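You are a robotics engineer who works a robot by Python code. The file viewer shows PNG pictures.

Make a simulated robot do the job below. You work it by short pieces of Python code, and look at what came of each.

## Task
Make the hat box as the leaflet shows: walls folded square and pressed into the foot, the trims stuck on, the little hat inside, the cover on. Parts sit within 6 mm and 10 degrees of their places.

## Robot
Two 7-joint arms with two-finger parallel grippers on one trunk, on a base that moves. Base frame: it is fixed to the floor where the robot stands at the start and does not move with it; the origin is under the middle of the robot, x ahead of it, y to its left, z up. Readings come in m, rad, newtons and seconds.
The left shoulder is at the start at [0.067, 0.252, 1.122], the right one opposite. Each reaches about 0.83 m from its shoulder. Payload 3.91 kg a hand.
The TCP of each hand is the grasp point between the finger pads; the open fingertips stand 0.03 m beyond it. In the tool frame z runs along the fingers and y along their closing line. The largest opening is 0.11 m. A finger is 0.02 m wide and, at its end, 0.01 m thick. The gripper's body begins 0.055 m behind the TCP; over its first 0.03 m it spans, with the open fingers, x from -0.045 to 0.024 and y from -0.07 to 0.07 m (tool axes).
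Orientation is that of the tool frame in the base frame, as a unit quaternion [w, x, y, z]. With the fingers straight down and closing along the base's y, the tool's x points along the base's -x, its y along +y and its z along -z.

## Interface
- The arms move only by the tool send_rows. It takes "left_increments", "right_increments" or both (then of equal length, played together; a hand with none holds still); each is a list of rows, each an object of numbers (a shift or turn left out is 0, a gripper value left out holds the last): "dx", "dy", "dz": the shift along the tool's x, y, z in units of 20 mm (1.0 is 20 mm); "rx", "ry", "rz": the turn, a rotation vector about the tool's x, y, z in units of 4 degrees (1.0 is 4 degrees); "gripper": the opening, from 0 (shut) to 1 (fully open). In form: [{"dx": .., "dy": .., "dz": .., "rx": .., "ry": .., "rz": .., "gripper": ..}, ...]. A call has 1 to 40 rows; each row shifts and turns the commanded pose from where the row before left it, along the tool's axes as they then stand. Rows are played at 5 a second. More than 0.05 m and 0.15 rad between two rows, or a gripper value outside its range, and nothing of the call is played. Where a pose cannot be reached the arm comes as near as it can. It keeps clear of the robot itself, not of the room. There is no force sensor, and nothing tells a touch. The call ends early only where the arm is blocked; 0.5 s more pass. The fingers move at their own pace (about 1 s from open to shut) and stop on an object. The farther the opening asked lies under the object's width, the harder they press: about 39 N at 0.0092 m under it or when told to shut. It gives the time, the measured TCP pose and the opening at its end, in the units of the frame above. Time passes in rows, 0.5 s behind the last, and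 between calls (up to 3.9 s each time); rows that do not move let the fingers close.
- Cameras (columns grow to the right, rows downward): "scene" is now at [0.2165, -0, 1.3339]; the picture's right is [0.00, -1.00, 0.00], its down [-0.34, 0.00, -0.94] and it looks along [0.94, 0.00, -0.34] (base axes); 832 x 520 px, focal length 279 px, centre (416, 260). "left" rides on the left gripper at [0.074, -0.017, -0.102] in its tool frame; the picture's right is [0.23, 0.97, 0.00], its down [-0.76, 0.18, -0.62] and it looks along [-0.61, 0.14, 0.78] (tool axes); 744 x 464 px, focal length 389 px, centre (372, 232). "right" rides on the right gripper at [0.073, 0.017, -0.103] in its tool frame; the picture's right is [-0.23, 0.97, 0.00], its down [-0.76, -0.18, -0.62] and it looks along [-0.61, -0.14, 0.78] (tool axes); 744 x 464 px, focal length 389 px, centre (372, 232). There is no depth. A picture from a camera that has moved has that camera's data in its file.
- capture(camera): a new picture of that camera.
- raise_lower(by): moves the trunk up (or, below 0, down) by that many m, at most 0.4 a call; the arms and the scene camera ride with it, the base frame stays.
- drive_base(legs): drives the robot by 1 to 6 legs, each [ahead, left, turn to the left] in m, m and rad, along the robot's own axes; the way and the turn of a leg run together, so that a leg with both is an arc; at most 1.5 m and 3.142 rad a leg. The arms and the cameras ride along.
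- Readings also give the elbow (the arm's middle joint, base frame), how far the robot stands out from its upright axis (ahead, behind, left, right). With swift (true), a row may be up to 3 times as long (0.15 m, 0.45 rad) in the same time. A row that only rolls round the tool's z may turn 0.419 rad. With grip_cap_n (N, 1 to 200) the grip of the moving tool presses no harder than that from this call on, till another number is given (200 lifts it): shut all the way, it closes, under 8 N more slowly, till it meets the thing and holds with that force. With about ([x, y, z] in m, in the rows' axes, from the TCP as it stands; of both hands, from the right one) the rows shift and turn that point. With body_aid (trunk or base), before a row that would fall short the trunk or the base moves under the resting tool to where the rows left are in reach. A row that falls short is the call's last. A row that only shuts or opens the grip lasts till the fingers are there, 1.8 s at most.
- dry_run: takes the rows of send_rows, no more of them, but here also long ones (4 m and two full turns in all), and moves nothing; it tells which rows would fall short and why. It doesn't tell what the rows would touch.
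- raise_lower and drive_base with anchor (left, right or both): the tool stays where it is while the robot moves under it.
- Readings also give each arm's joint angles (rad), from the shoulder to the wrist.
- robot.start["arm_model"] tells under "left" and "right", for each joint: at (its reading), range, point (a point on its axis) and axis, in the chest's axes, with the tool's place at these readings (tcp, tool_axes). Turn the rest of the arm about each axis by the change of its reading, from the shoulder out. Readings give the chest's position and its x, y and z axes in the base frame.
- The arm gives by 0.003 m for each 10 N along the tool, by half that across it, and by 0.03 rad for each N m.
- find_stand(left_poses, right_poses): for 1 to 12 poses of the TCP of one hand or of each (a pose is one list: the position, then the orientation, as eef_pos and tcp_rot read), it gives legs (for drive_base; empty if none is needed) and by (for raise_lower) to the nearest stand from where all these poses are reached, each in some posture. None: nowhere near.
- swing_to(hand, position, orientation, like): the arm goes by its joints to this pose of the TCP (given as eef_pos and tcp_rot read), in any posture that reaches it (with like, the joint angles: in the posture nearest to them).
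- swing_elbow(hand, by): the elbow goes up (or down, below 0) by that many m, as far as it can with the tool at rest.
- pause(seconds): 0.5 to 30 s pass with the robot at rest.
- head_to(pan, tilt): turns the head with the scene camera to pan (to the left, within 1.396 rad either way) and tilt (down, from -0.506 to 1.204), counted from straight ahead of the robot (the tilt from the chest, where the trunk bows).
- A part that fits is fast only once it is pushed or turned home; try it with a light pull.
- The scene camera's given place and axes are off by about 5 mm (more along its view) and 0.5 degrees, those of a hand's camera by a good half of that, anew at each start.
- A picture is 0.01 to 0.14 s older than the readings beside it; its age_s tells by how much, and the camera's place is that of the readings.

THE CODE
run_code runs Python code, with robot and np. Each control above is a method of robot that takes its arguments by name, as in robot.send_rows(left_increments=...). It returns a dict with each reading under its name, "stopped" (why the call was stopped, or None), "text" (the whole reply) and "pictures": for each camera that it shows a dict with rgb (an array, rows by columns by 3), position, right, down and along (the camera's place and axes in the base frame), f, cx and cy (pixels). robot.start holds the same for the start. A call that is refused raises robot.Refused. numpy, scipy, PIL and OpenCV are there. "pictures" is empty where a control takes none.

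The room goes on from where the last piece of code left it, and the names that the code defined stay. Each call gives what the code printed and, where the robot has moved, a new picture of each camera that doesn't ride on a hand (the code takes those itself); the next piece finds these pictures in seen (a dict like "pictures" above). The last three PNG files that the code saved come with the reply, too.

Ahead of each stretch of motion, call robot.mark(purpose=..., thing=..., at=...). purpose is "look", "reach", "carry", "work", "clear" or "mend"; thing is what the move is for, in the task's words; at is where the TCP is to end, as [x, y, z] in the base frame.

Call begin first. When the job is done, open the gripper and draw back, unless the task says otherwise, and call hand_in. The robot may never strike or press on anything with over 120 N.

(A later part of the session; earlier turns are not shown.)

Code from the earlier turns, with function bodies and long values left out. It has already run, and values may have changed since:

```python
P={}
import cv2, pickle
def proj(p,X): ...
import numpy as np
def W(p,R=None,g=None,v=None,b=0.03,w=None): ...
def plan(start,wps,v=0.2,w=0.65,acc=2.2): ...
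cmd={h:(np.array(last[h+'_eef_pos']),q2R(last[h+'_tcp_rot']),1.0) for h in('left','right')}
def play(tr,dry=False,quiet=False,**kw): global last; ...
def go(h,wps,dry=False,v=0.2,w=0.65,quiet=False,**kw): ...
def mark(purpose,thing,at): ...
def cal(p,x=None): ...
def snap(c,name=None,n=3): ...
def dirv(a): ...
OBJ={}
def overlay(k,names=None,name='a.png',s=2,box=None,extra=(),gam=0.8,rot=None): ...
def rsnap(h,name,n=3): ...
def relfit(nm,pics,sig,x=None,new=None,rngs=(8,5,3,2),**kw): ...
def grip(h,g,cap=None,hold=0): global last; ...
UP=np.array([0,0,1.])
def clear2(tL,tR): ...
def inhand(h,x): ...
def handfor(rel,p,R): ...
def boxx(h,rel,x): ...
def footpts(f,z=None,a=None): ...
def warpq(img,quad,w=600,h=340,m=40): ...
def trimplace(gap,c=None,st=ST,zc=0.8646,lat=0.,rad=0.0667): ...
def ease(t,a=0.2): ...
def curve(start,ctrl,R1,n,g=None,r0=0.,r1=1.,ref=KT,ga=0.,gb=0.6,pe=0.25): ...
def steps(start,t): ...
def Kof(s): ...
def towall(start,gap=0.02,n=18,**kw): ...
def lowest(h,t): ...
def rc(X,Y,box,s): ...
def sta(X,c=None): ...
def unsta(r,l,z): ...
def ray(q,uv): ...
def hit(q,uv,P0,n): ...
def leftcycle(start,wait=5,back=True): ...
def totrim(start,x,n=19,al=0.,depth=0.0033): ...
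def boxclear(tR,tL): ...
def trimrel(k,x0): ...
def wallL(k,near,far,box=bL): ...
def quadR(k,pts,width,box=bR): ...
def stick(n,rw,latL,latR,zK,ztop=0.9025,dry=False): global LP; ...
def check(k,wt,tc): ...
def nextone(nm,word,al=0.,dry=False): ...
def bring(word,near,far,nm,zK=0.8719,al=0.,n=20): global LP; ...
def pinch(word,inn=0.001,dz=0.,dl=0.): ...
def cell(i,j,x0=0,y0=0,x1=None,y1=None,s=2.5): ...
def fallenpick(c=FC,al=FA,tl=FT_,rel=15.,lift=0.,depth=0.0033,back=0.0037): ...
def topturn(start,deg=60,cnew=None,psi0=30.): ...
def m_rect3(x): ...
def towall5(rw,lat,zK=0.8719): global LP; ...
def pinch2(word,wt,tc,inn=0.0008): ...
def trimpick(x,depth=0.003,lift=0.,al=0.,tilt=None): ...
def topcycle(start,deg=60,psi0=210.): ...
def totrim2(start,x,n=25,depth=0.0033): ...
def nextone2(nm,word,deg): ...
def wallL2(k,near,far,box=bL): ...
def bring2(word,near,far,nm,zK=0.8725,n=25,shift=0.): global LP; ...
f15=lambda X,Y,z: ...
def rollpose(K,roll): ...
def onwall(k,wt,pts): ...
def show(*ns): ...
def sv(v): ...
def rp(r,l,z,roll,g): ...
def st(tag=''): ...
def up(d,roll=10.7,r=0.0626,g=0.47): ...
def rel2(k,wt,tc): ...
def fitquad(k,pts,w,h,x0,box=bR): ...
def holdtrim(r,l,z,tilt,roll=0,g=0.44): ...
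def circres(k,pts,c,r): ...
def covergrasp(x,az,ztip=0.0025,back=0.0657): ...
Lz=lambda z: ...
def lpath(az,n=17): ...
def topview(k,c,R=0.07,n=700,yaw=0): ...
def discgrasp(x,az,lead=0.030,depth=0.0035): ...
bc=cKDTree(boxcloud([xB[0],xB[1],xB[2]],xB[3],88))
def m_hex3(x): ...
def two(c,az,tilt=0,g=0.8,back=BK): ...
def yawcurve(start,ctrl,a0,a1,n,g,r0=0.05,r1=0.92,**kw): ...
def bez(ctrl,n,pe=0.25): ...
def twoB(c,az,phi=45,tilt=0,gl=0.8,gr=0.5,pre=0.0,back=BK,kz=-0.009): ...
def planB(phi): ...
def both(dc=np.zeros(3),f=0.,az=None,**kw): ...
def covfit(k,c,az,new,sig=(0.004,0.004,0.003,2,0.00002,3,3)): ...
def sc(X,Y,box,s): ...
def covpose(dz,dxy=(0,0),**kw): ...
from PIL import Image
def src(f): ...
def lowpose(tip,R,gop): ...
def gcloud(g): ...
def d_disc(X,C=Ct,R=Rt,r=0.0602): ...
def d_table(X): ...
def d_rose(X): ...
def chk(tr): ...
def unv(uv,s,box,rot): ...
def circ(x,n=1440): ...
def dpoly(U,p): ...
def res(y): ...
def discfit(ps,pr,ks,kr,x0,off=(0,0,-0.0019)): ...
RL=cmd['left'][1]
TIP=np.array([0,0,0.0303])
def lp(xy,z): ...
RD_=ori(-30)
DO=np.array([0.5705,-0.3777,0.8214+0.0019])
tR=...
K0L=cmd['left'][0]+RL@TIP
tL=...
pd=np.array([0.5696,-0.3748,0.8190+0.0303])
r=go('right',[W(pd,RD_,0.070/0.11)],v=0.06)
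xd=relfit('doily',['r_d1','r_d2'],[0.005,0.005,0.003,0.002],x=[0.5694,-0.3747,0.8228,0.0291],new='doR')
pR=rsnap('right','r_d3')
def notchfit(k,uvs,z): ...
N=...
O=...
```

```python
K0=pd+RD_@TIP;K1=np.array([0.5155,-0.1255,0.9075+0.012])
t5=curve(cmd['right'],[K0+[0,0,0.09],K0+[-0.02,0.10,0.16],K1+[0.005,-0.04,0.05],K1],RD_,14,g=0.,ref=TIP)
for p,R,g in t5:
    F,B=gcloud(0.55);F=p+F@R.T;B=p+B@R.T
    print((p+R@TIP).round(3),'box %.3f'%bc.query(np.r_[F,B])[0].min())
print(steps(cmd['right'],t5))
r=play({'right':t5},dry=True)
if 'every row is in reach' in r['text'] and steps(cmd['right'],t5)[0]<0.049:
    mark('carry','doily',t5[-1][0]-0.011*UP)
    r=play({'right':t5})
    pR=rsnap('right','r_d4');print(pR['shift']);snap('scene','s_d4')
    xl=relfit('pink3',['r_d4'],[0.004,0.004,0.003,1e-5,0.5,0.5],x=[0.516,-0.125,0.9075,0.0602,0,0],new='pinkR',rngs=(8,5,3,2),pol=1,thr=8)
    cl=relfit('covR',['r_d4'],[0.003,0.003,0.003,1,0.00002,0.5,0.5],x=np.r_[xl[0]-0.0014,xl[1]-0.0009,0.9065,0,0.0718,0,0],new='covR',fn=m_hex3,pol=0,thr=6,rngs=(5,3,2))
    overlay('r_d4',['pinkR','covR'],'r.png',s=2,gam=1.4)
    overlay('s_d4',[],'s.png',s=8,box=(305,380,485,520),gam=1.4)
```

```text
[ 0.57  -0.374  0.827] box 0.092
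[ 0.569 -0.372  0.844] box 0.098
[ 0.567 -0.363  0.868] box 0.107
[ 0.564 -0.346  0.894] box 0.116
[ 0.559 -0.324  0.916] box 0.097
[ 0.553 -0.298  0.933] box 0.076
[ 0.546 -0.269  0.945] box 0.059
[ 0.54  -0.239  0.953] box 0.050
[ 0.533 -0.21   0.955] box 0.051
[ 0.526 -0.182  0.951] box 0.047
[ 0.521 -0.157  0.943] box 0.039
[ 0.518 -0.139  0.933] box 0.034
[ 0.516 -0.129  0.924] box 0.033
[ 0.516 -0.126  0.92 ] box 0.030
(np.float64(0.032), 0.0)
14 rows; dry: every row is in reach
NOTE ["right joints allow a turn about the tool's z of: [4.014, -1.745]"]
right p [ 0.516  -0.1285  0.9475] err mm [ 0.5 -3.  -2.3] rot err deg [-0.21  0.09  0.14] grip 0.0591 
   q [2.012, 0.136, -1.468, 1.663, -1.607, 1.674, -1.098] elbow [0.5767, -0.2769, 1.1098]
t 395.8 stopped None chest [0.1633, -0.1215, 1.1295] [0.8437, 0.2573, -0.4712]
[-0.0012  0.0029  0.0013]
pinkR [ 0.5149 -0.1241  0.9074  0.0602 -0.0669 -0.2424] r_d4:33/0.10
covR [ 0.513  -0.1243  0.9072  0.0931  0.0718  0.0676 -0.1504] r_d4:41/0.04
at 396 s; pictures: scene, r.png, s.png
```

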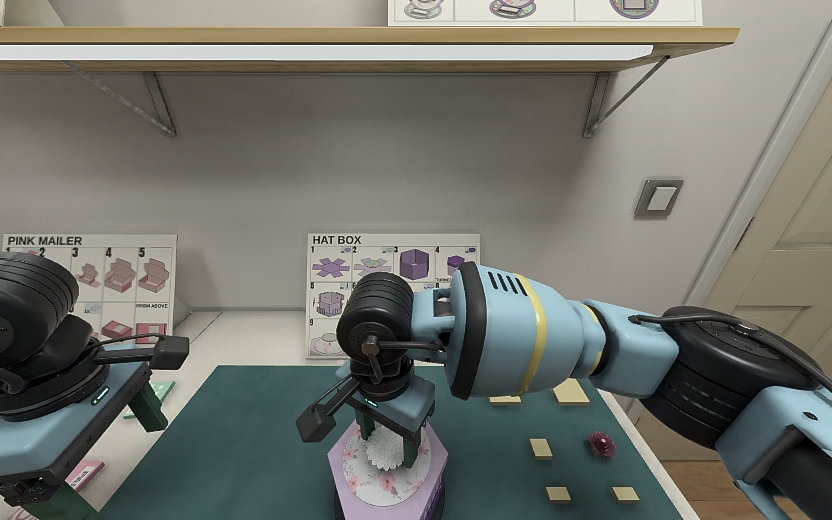

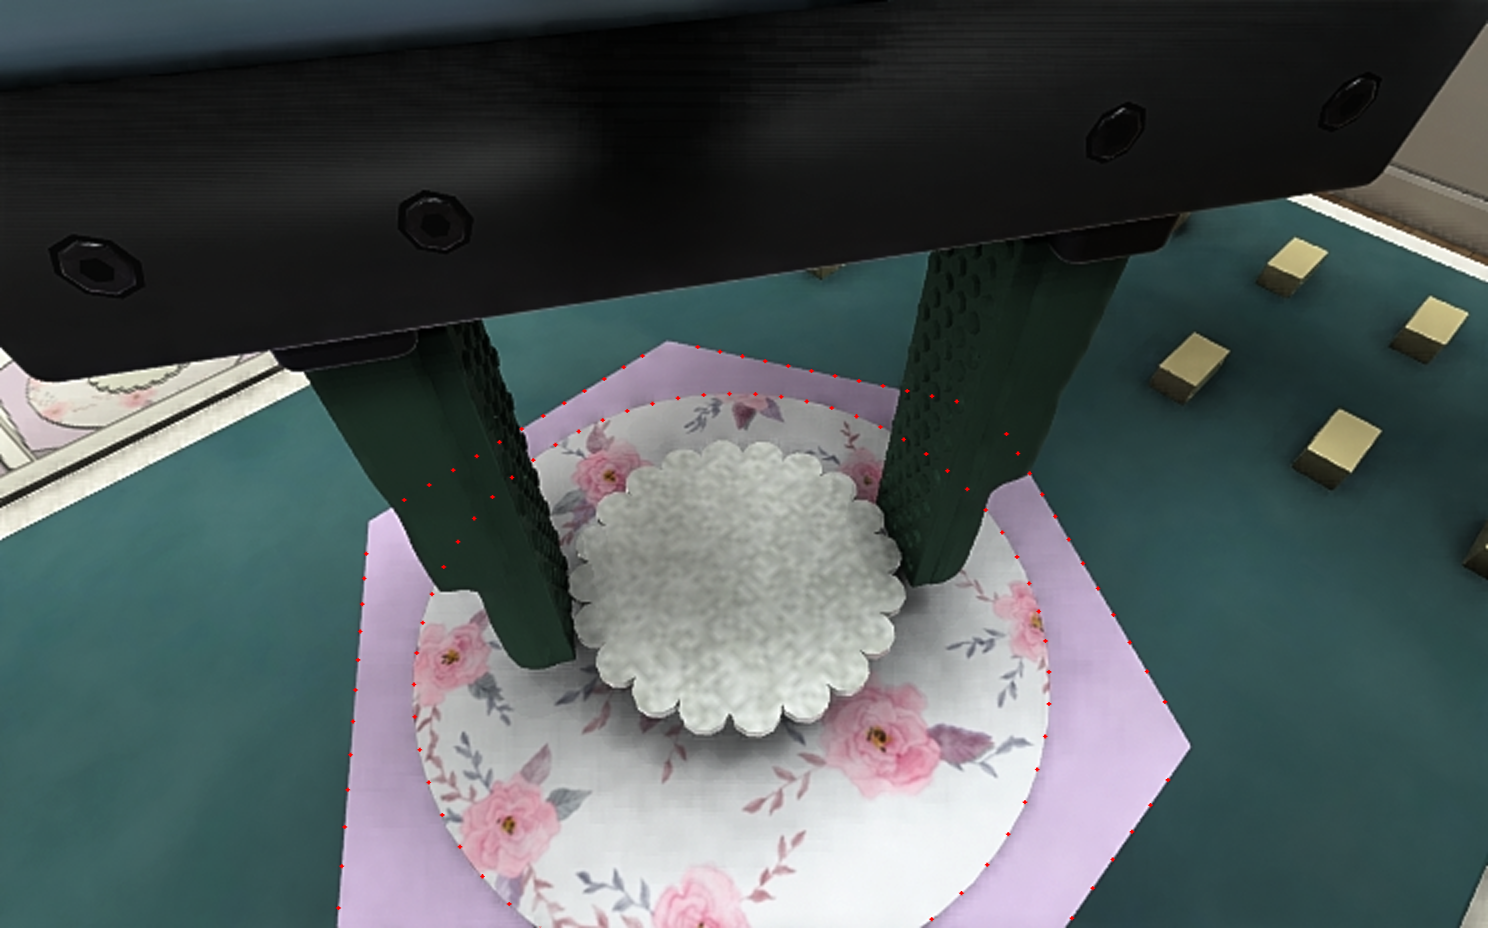

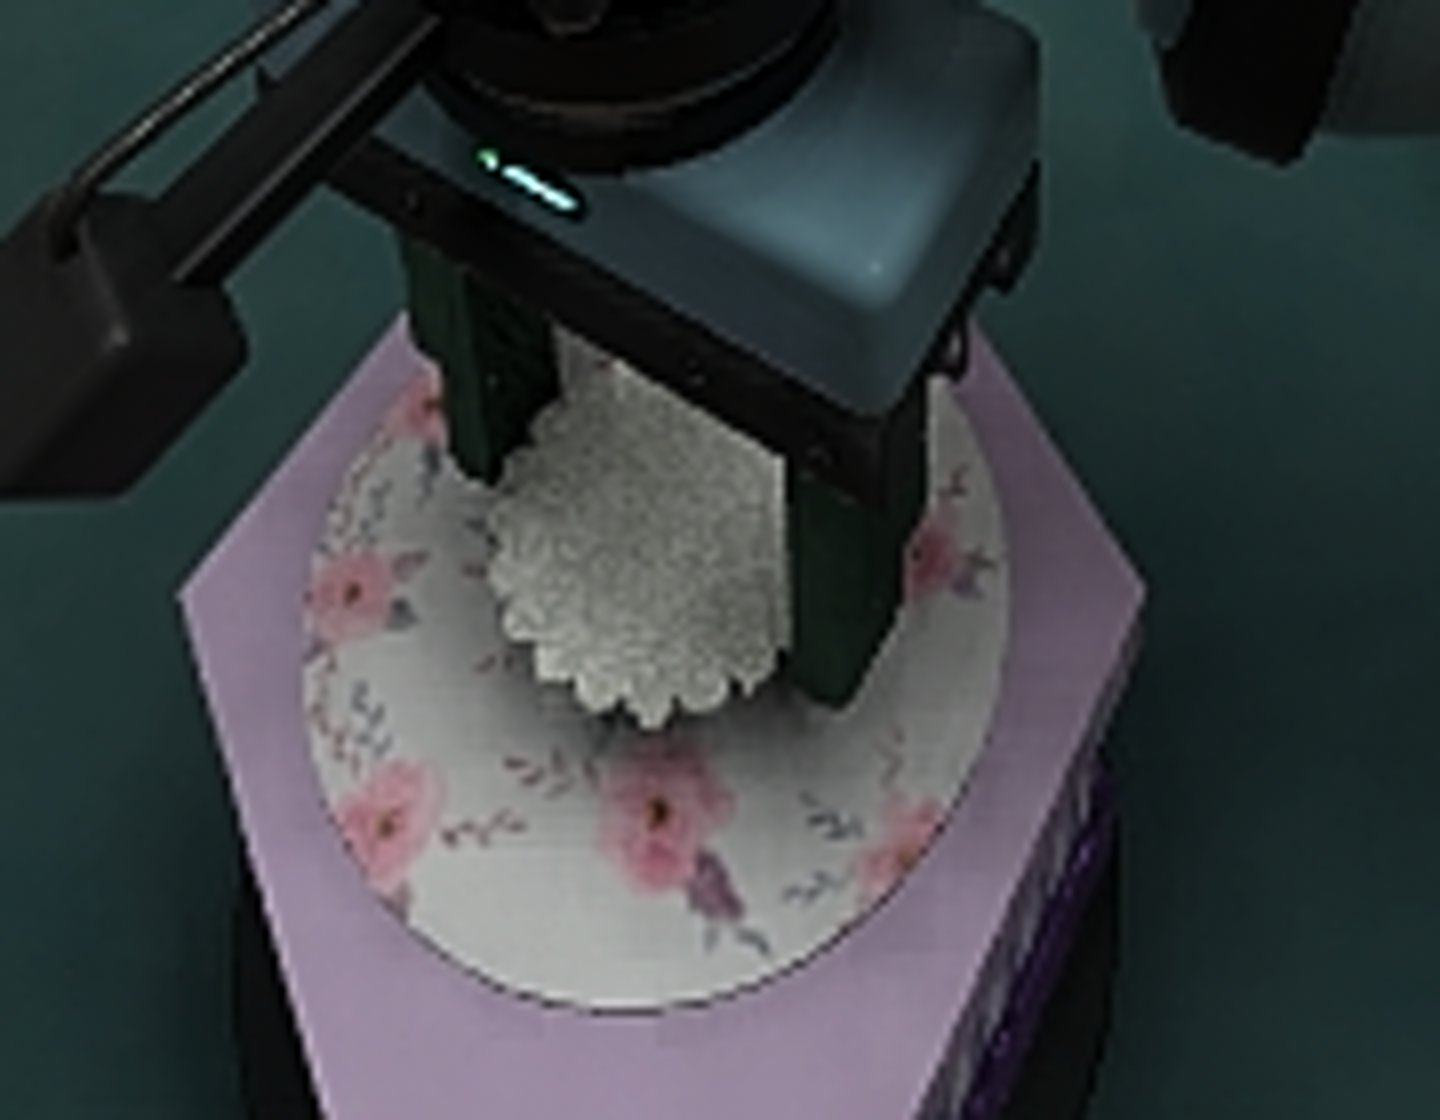

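```python
pq=np.array([0.5145,-0.1237,0.9088+0.0303])
mark('carry','doily',pq)
tr=plan(cmd['right'],[W(pq)],v=0.02)
r=play({'right':tr})
mark('clear','doily',pq)
grip('right',0.068/0.11)
pR=rsnap('right','r_d5');print(pR['shift']);snap('scene','s_d5')
xl=relfit('pink3',['r_d5'],[0.004,0.004,0.003,1e-5,0.5,0.5],x=[0.5149,-0.1241,0.9075,0.0602,0,0],new='pinkR',rngs=(8,5,3,2),pol=1,thr=8)
cl=relfit('covR',['r_d5'],[0.003,0.003,0.003,1,0.00002,0.5,0.5],x=np.r_[xl[0]-0.0014,xl[1]-0.0009,0.9065,0,0.0718,0,0],new='covR',fn=m_hex3,pol=0,thr=6,rngs=(5,3,2))
OBJ['doR']['x']=np.array([0.5138,-0.1241,cl[2]+0.003,0.030])
overlay('r_d5',['doR','pinkR'],'r.png',s=4,box=(190,30,560,300),gam=1.6)
```

```text
NOTE ["right joints allow a turn about the tool's z of: [4.189, -1.92]"]
right p [ 0.516  -0.1261  0.9377] err mm [ 1.5 -2.4 -1.4] rot err deg [-0.06  0.15  0.14] grip 0.0591 
   q [1.997, 0.134, -1.48, 1.663, -1.623, 1.658, -1.096] elbow [0.577, -0.2724, 1.1029]
t 396.9 stopped None chest [0.1633, -0.1215, 1.1295] [0.8437, 0.2573, -0.4712]
right grip 0.0681 t 397.5 None
[-0.0025  0.0029  0.001 ]
pinkR [ 0.5145 -0.1245  0.9071  0.0602 -0.2463 -0.164 ] r_d5:39/0.15
covR [ 0.5127 -0.1248  0.9069  0.077   0.0718 -0.0447  0.0241] r_d5:39/0.03
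at 398 s; pictures: scene, r.png
```

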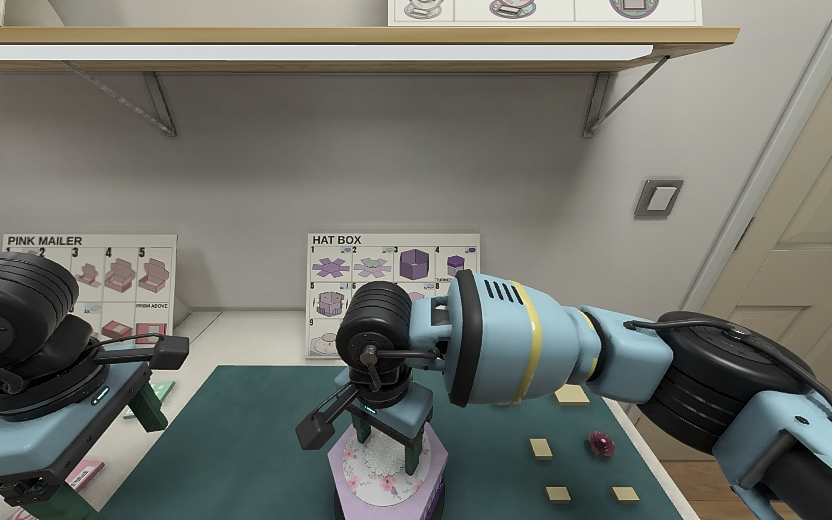

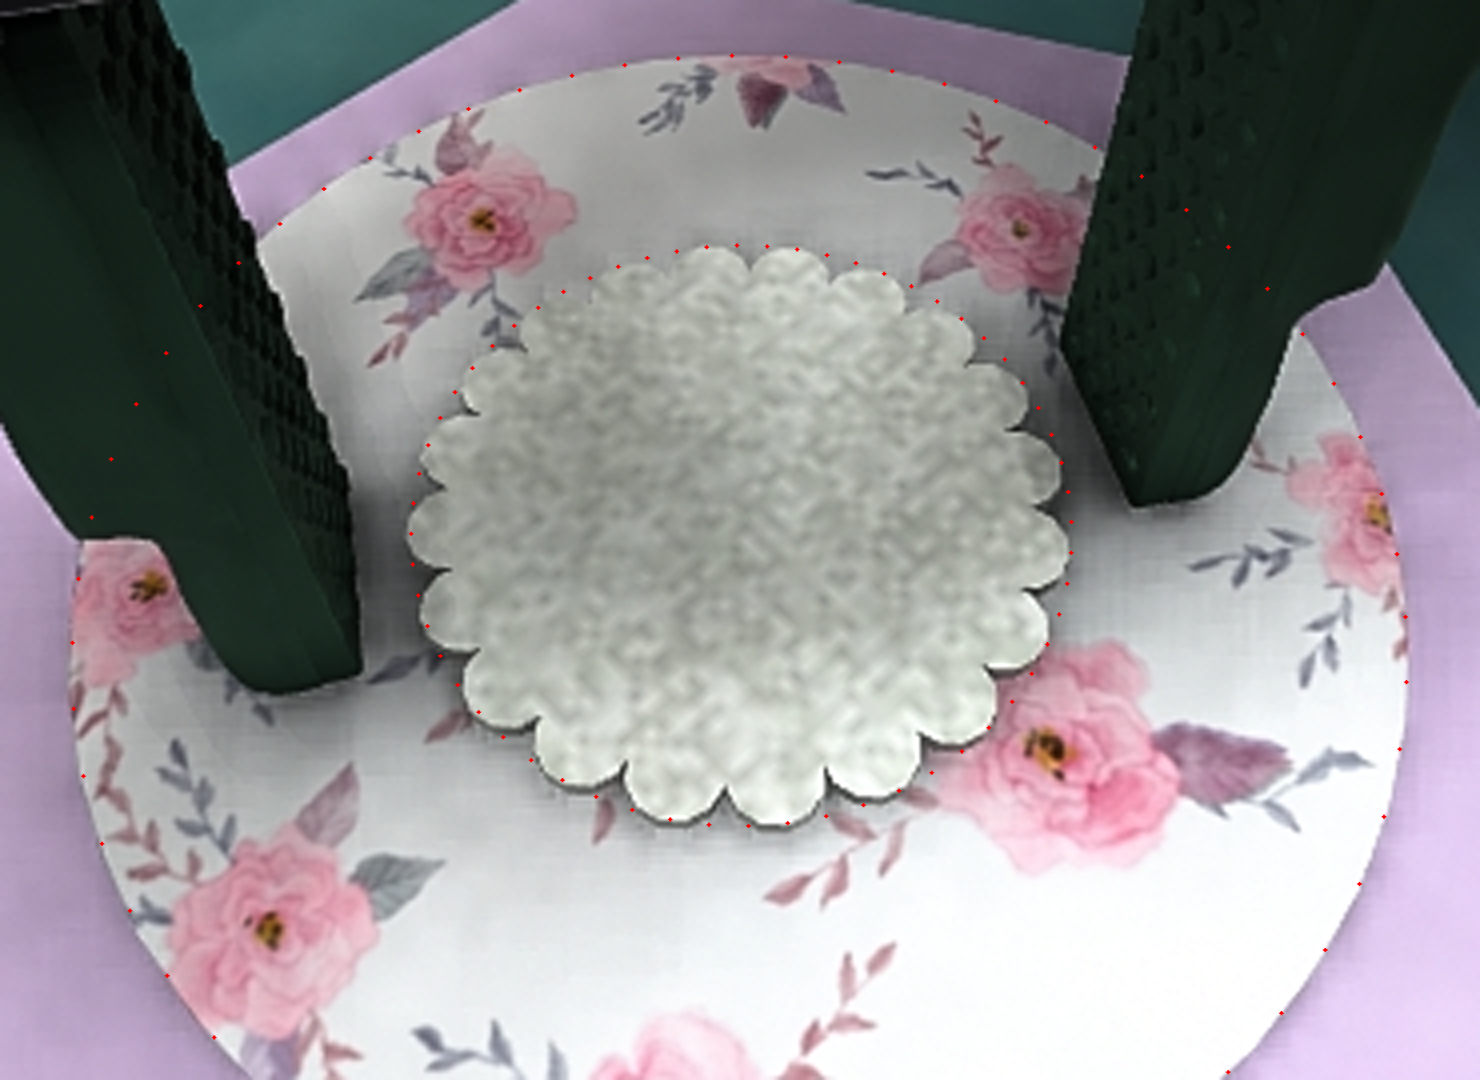

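```python
xy=np.array([0.5138,-0.1243]);g1=0.068/0.11
def rp(z,g,xy=xy): return (np.r_[xy,z+0.0303],RD_,g)
tr=[rp(0.9125,g1),rp(0.916,g1),rp(0.917,g1),rp(0.917,0.3),rp(0.916,0.),rp(0.9145,0.),rp(0.9128,0.),rp(0.911,0.),rp(0.9093,0.),rp(0.9077,0.),rp(0.9063,0.)]+[rp(0.9063,0.)]*5
mark('work','doily: press onto the floral disc',tr[-1][0])
r=play({'right':tr},grip_cap_n=200)
pR=rsnap('right','r_d6');print(pR['shift']);snap('scene','s_d6')
cl=relfit('covR',['r_d6'],[0.003,0.003,0.003,1,0.00002,0.5,0.5],x=np.r_[0.5127,-0.1248,0.904,0,0.0718,0,0],new='covR',fn=m_hex3,pol=0,thr=6,rngs=(5,3,2))
OBJ['doR']['x']=np.array([cl[0]+0.001,cl[1]+0.0005,cl[2]+0.003,0.030])
overlay('r_d6',['doR','covR'],'r.png',s=2,gam=1.6)
# the rose, from all pictures that show it
names=[k for k in P if P[k]['cam']!='scene']
RO=np.array([0.571,-0.479,0.83]);out=[]
for k in names:
    q=cal(P[k]);d=(RO-q['position'])@q['along']
    if d>0.03:
        u,v=proj(q,RO[None])[0]
        if 40<u<704 and 30<v<434: out.append((round(np.linalg.norm(RO-q['position']),3),k,int(u),int(v),round(np.degrees(np.arcsin((q['position'][2]-RO[2])/np.linalg.norm(RO-q['position']))))))
print(sorted(out)[:40])
```

```text
NOTE ["right joints allow a turn about the tool's z of: [4.189, -1.92]"]
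right p [ 0.5143 -0.1271  0.9378] err mm [ 0.5 -2.8  1.2] rot err deg [0.15 0.06 0.03] grip 0.0001 
   q [1.997, 0.134, -1.478, 1.667, -1.625, 1.66, -1.093] elbow [0.578, -0.2778, 1.1027]
t 401.9 stopped None chest [0.1629, -0.1216, 1.1295] [0.8438, 0.2573, -0.4709]
[-0.0018  0.0027 -0.0016]
covR [ 0.5129 -0.1248  0.9034  0.0316  0.0718  0.1271  0.0522] r_d6:42/0.04
[(np.float64(0.158), 'p1r', 140, 61, 58), (np.float64(0.187), 'r_t6', 400, 278, 30), (np.float64(0.187), 'r_t7', 400, 278, 29), (np.float64(0.199), 'r_d2', 213, 321, 35), (np.float64(0.199), 'r_d3', 213, 321, 35), (np.float64(0.217), 'r_d1', 234, 268, 42), (np.float64(0.22), 'r_t1', 206, 309, 25), (np.float64(0.22), 'r_t2', 207, 309, 25), (np.float64(0.229), 'r_t0', 216, 276, 29), (np.float64(0.348), 'l_f4', 596, 332, 31), (np.float64(0.381), 'l_qsixth', 687, 379, 24), (np.float64(0.383), 'l_qfifth', 684, 379, 24), (np.float64(0.406), 'l_b1', 48, 334, 30), (np.float64(0.465), 'r_d6', 149, 388, 26), (np.float64(0.466), 'r_d5', 149, 385, 26), (np.float64(0.469), 'r_d4', 154, 374, 27), (np.float64(0.556), 'right2', 286, 234, 49), (np.float64(0.669), 'right0', 340, 315, 39), (np.float64(0.669), 'right1', 340, 315, 39)]
at 402 s; pictures: scene, r.png
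```

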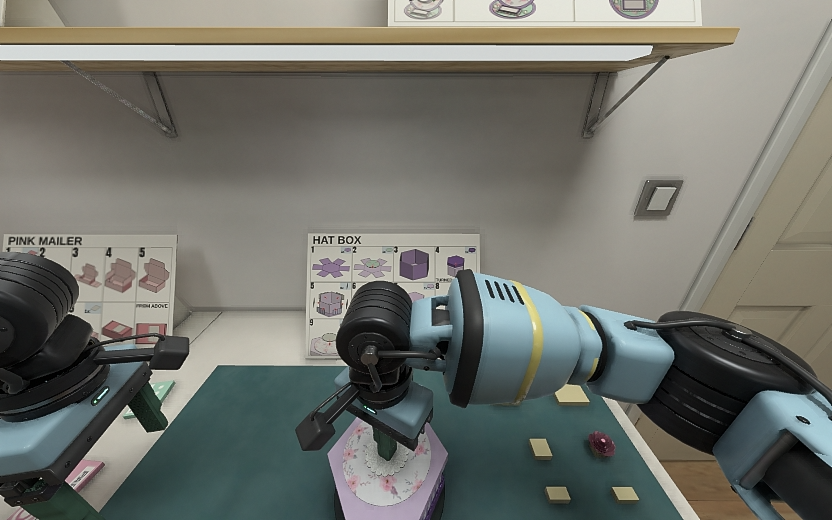

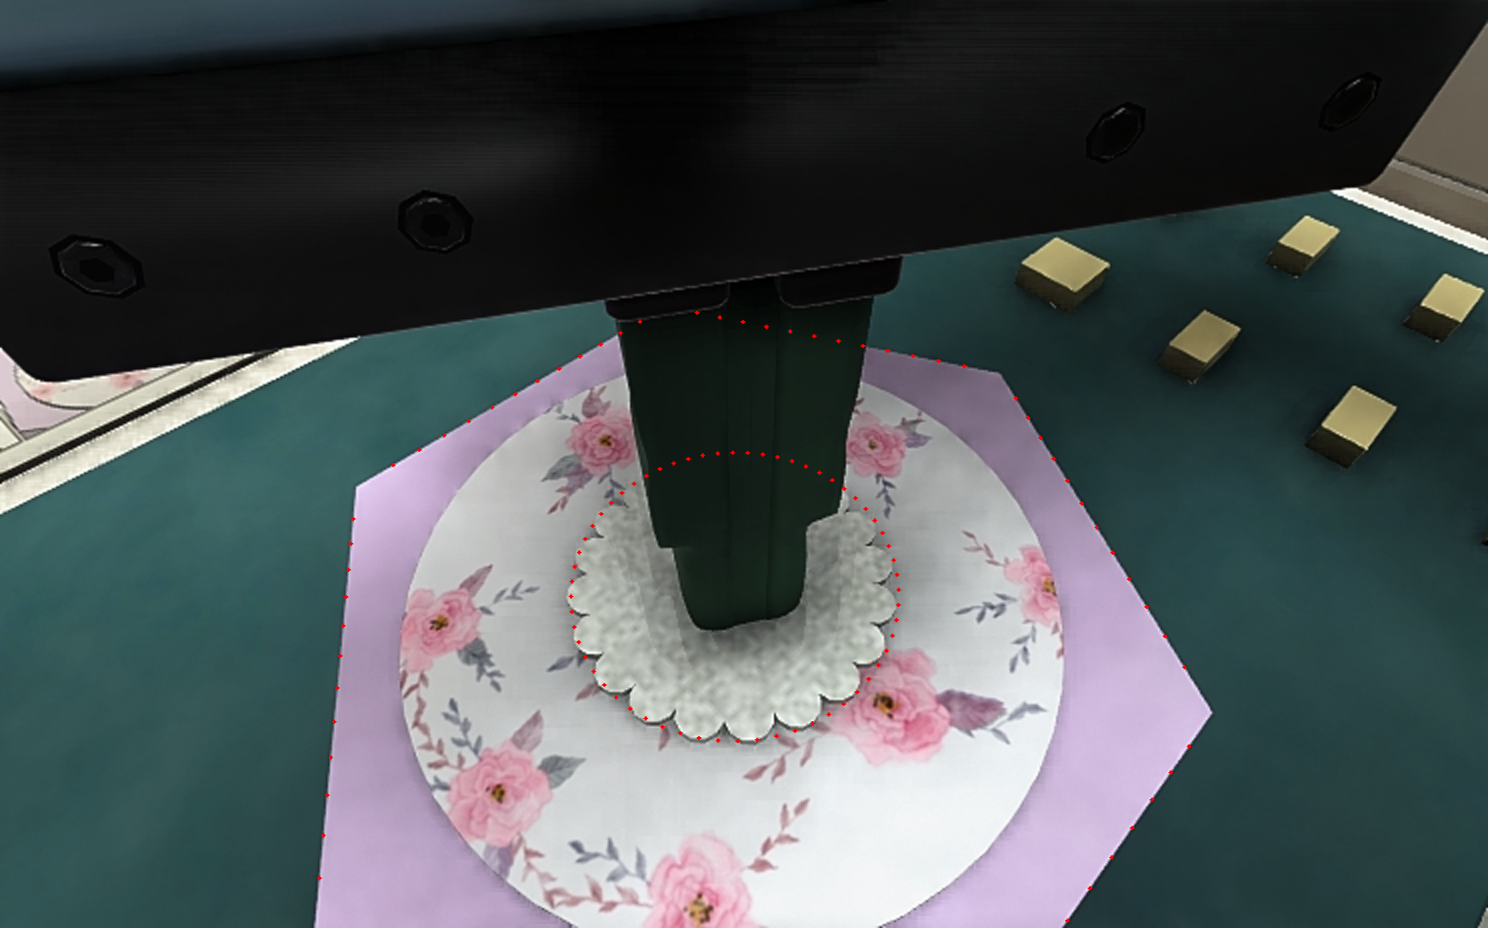

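```python
def crop(k,C,half=0.04,n=480):
    q=cal(P[k]);d=(C-q['position'])@q['along'];u,v=proj(q,C[None])[0];h=half*q['f']/d
    M=np.array([[2*h/n,0,u-h],[0,2*h/n,v-h]],float)
    im=cv2.warpAffine(((P[k]['rgb']/255.)**0.6*255).astype(np.uint8),M,(n,n),flags=cv2.INTER_CUBIC|cv2.WARP_INVERSE_MAP)
    for z,r,col in[(0.8195,0.018,(0,255,0)),(0.837,0.018,(255,255,0))]:
        for a in range(0,360,20):
            uu,vv=proj(q,(np.array([C[0],C[1],z])+r*dirv(a))[None])[0];cv2.circle(im,(int((uu-u+h)*n/2/h),int((vv-v+h)*n/2/h)),2,col,-1)
    if P[k]['cam']!='scene': im=im[::-1,::-1].copy()
    cv2.putText(im,k,(5,20),0,0.7,(255,255,255),2);return im
ks=['p1r','r_t6','r_t1','r_t0','l_f4','s_d6']
ims=[crop(k,np.array([0.571,-0.479,0.828])) for k in ks]
Image.fromarray(np.vstack([np.hstack(ims[:3]),np.hstack(ims[3:])])).save('a.png')
```

```text
at 402 s; pictures: a.png
```

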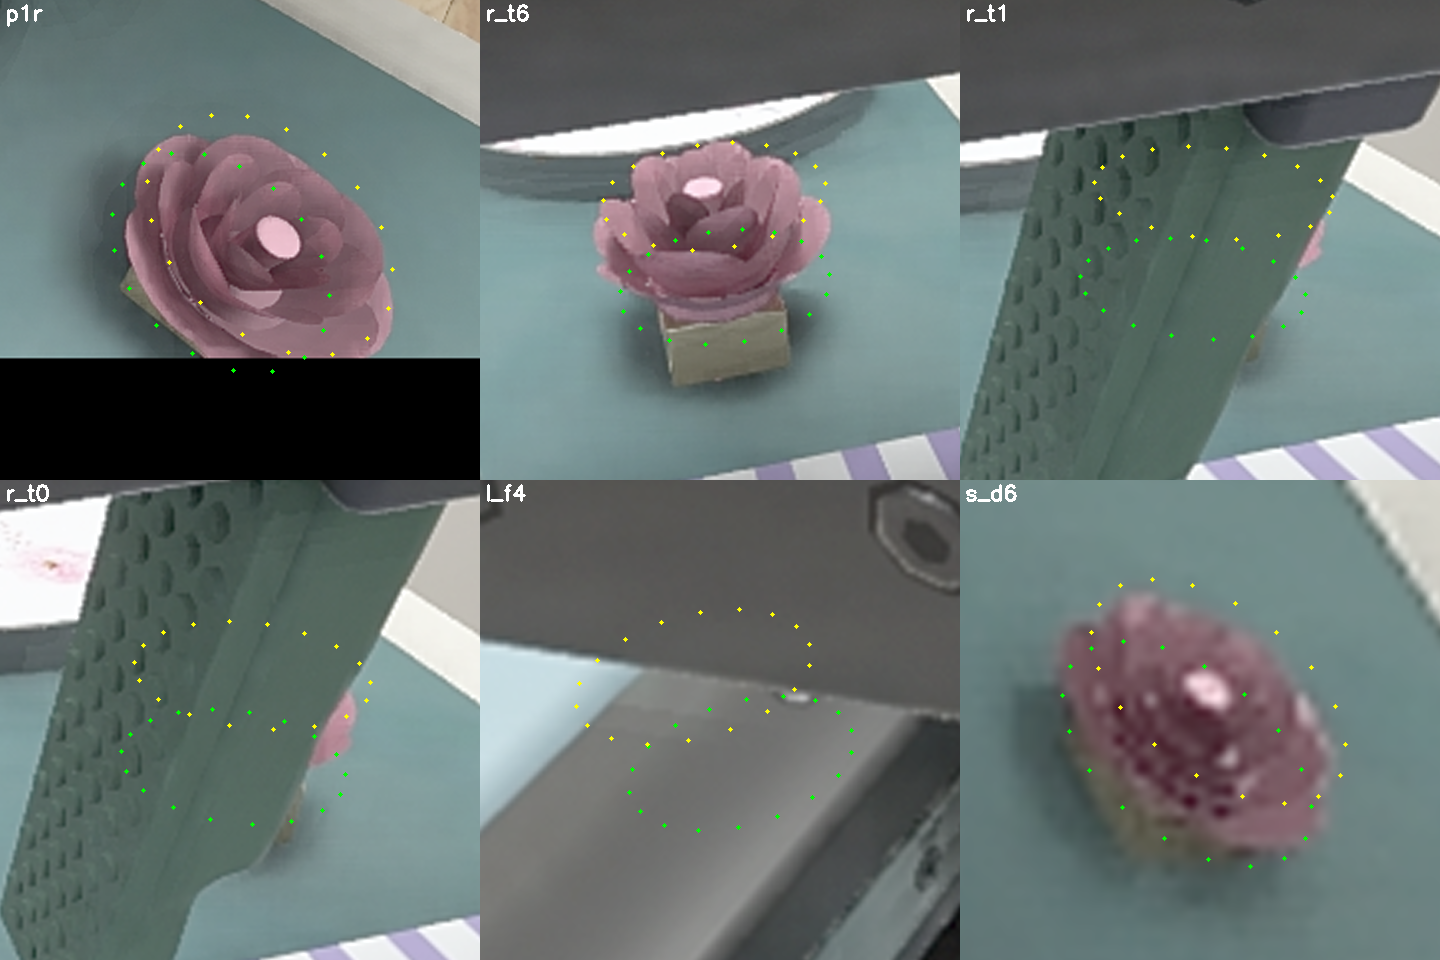

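```python
def uncrop(k,C,xy,half=0.04,n=480):
    q=cal(P[k]);d=(C-q['position'])@q['along'];u,v=proj(q,C[None])[0];h=half*q['f']/d;x,y=xy
    if P[k]['cam']!='scene':x,y=n-1-x,n-1-y
    return np.array([u-h+x*2*h/n,v-h+y*2*h/n])
def triang(obs):
    A=np.zeros((3,3));b=np.zeros(3)
    for k,uv in obs:
        q=cal(P[k]);d=hit(q,uv,np.array([0,0,0.8]),UP)-q['position'];d/=np.linalg.norm(d);M=np.eye(3)-np.outer(d,d);A+=M;b+=M@q['position']
    return np.linalg.solve(A,b)
C=np.array([0.571,-0.479,0.828])
bobs=[('p1r',uncrop('p1r',C,(279,237))),('r_t6',uncrop('r_t6',C,(222,187)))]
bud=triang(bobs);print(bud,triang(bobs+[('s_d6',uncrop('s_d6',C,(247,210)))]))
K0=cmd['right'][0]+RD_@TIP;K1=np.array([0.5705,-0.4765,0.858])
t6=curve(cmd['right'],[K0+[0,0,0.06],K0+[0.02,-0.17,0.07],K1+[0,0.01,0.075],K1],RD_,14,g=0.06/0.11,ref=TIP,ga=0.15,gb=0.55)
for p,R,g in t6:
    F,B=gcloud(g);F=p+F@R.T;B=p+B@R.T
    print((p+R@TIP).round(3),'box %.3f'%bc.query(np.r_[F,B])[0].min())
print(steps(cmd['right'],t6))
r=play({'right':t6},dry=True)
if 'every row is in reach' in r['text'] and steps(cmd['right'],t6)[0]<0.049:
    mark('reach','rose',np.array([0.5705,-0.4765,0.8243+0.0303]))
    r=play({'right':t6})
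    pR=rsnap('right','r_r1');print(pR['shift']);snap('scene','s_r1')
    overlay('r_r1',[],'r.png',s=4,box=(190,30,560,300),gam=0.7,extra=[bud])
    overlay('s_r1',[],'s.png',s=8,box=(305,380,485,520),gam=1.4)
```

```text
[ 0.5692 -0.4771  0.839 ] [ 0.5694 -0.4768  0.8388]
[ 0.514 -0.125  0.912] box 0.052
[ 0.514 -0.129  0.922] box 0.056
[ 0.516 -0.144  0.935] box 0.048
[ 0.52  -0.172  0.946] box 0.043
[ 0.525 -0.208  0.952] box 0.048
[ 0.532 -0.25   0.954] box 0.055
[ 0.539 -0.296  0.951] box 0.079
[ 0.547 -0.341  0.944] box 0.113
[ 0.554 -0.384  0.932] box 0.151
[ 0.561 -0.422  0.917] box 0.183
[ 0.566 -0.452  0.897] box 0.194
[ 0.569 -0.469  0.879] box 0.199
[ 0.57  -0.475  0.865] box 0.199
[ 0.57  -0.476  0.858] box 0.198
(np.float64(0.0468), 0.0)
14 rows; dry: every row is in reach
NOTE ["right joints allow a turn about the tool's z of: [4.712, -1.047]"]
right p [ 0.5717 -0.4788  0.8874] err mm [ 1.2 -2.3 -0.9] rot err deg [-0.12  0.3   0.03] grip 0.0594 
   q [1.868, 1.004, -1.449, 1.819, -1.679, 1.56, -1.81] elbow [0.522, -0.5535, 1.0852]
t 405.1 stopped None chest [0.1632, -0.1214, 1.1296] [0.8438, 0.2573, -0.471]
[-0.0026  0.0023  0.0008]
at 405 s; pictures: scene, r.png, s.png
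```

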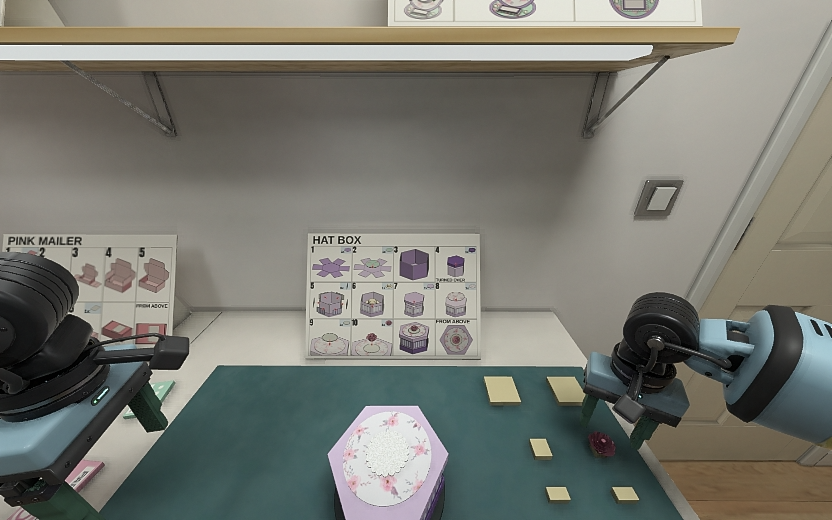

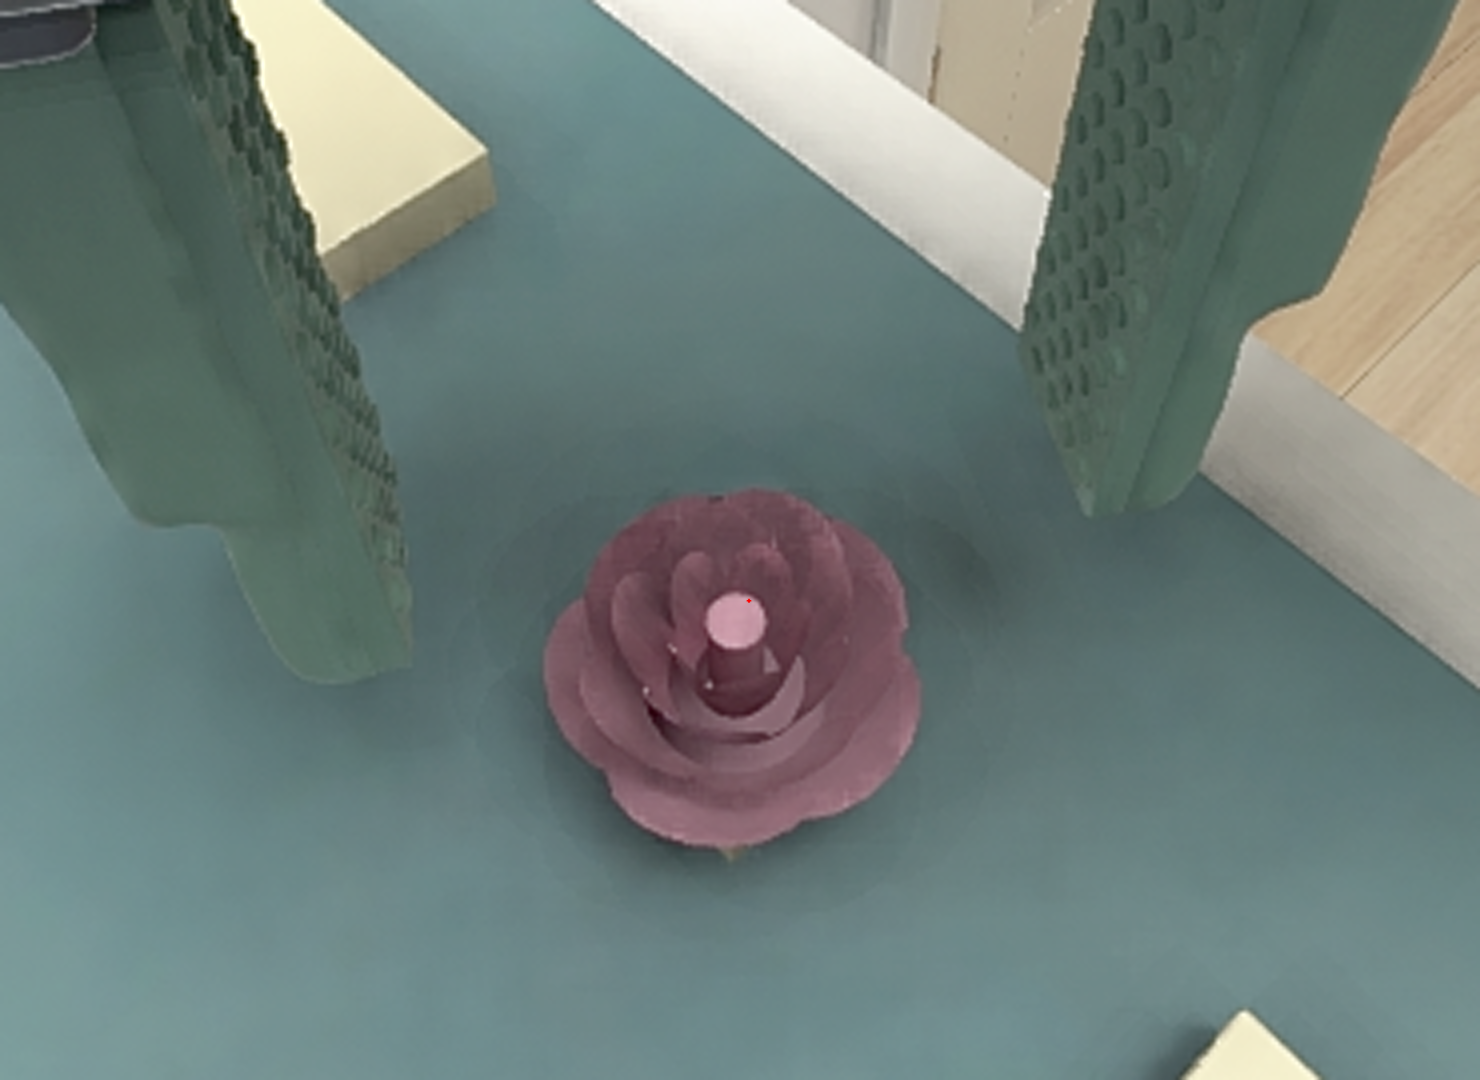

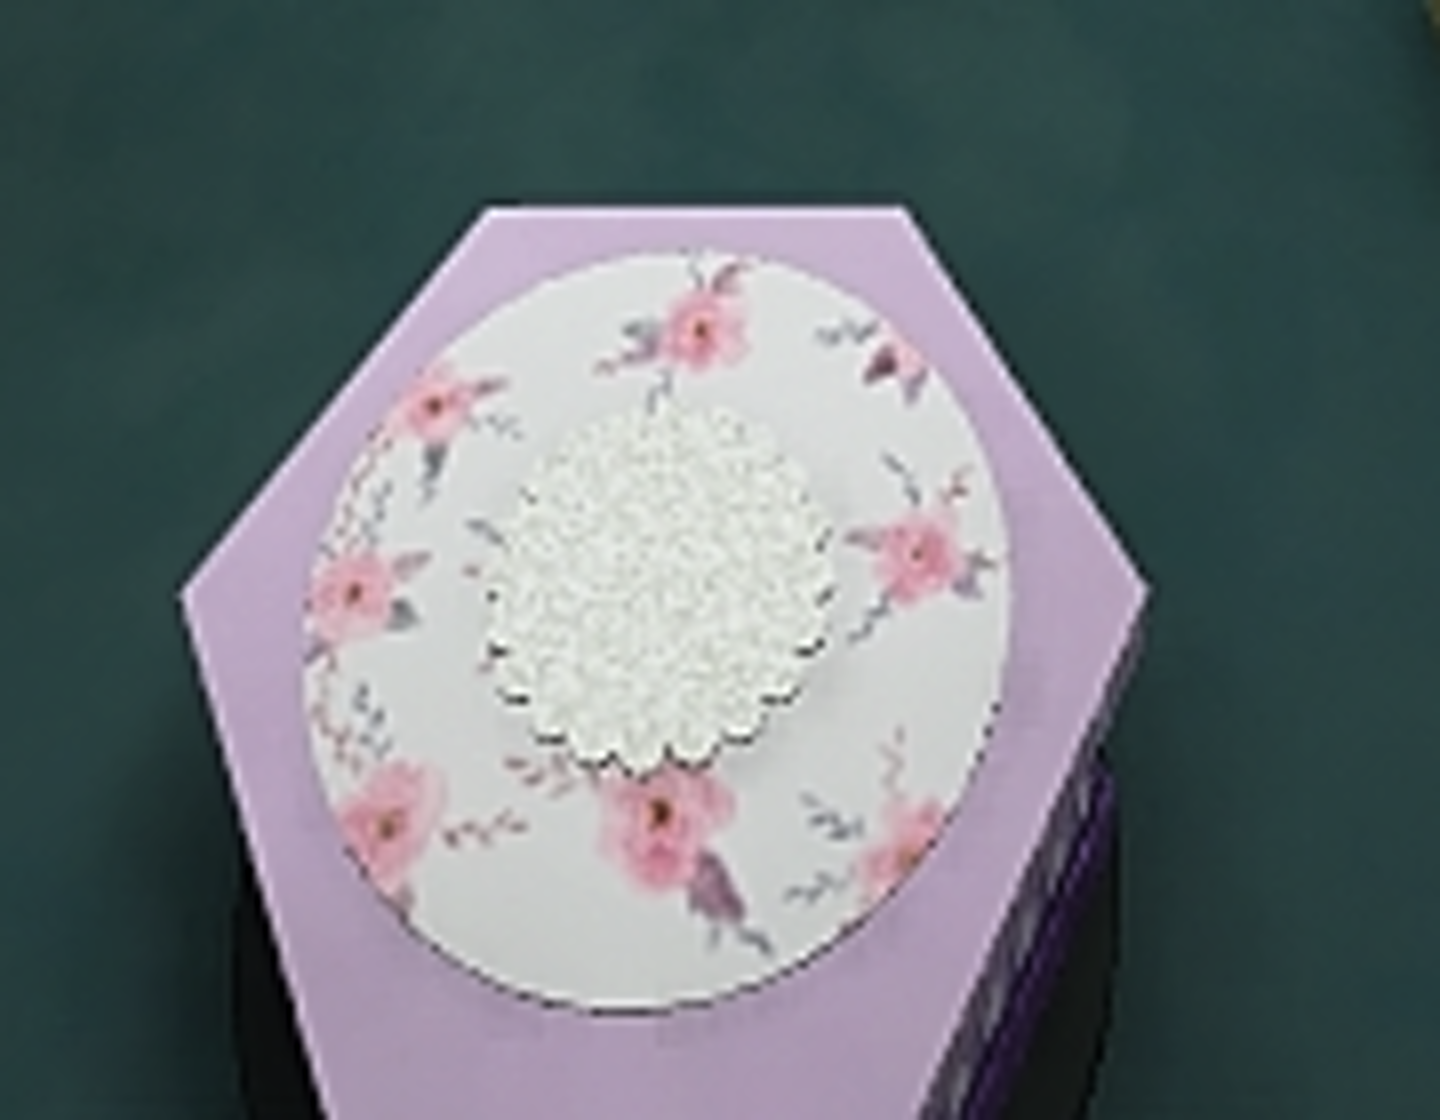

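```python
q=cal(P['r_r1']);uvb=unv((735,620),4,(190,30,560,300),True)
for z in(0.838,0.8395,0.841): print(hit(q,uvb,np.array([0,0,z]),UP))
b=hit(q,uvb,np.array([0,0,0.8397]),UP)
pr_=np.array([b[0],b[1],0.8243+0.0303])
mark('reach','rose',pr_)
r=go('right',[W(pr_)],v=0.06)
pR=rsnap('right','r_r2');print(pR['shift'])
grip('right',0.,cap=10,hold=1)
pR=rsnap('right','r_r3');print(pR['shift'])
overlay('r_r2',[],'r0.png',s=4,box=(190,30,560,300),gam=0.7,extra=[b])
overlay('r_r3',[],'r.png',s=4,box=(190,30,560,300),gam=0.7,extra=[b])
```

```text
[ 0.5689 -0.475   0.838 ]
[ 0.5683 -0.4745  0.8395]
[ 0.5678 -0.474   0.841 ]
NOTE ["right joints allow a turn about the tool's z of: [4.887, -1.222]"]
right p [ 0.5685 -0.4778  0.8537] err mm [ 0.3 -3.4 -0.9] rot err deg [-0.12  0.3   0.03] grip 0.0594 
   q [1.806, 0.997, -1.47, 1.81, -1.73, 1.497, -1.806] elbow [0.5221, -0.5511, 1.0749]
t 406.8 stopped None chest [0.1632, -0.1215, 1.1296] [0.8438, 0.2573, -0.471]
[-0.0011  0.0032 -0.0004]
right grip 0.0366 t 408.7 None
[-0.001   0.0031 -0.0002]
at 409 s; pictures: scene, r0.png, r.png
```

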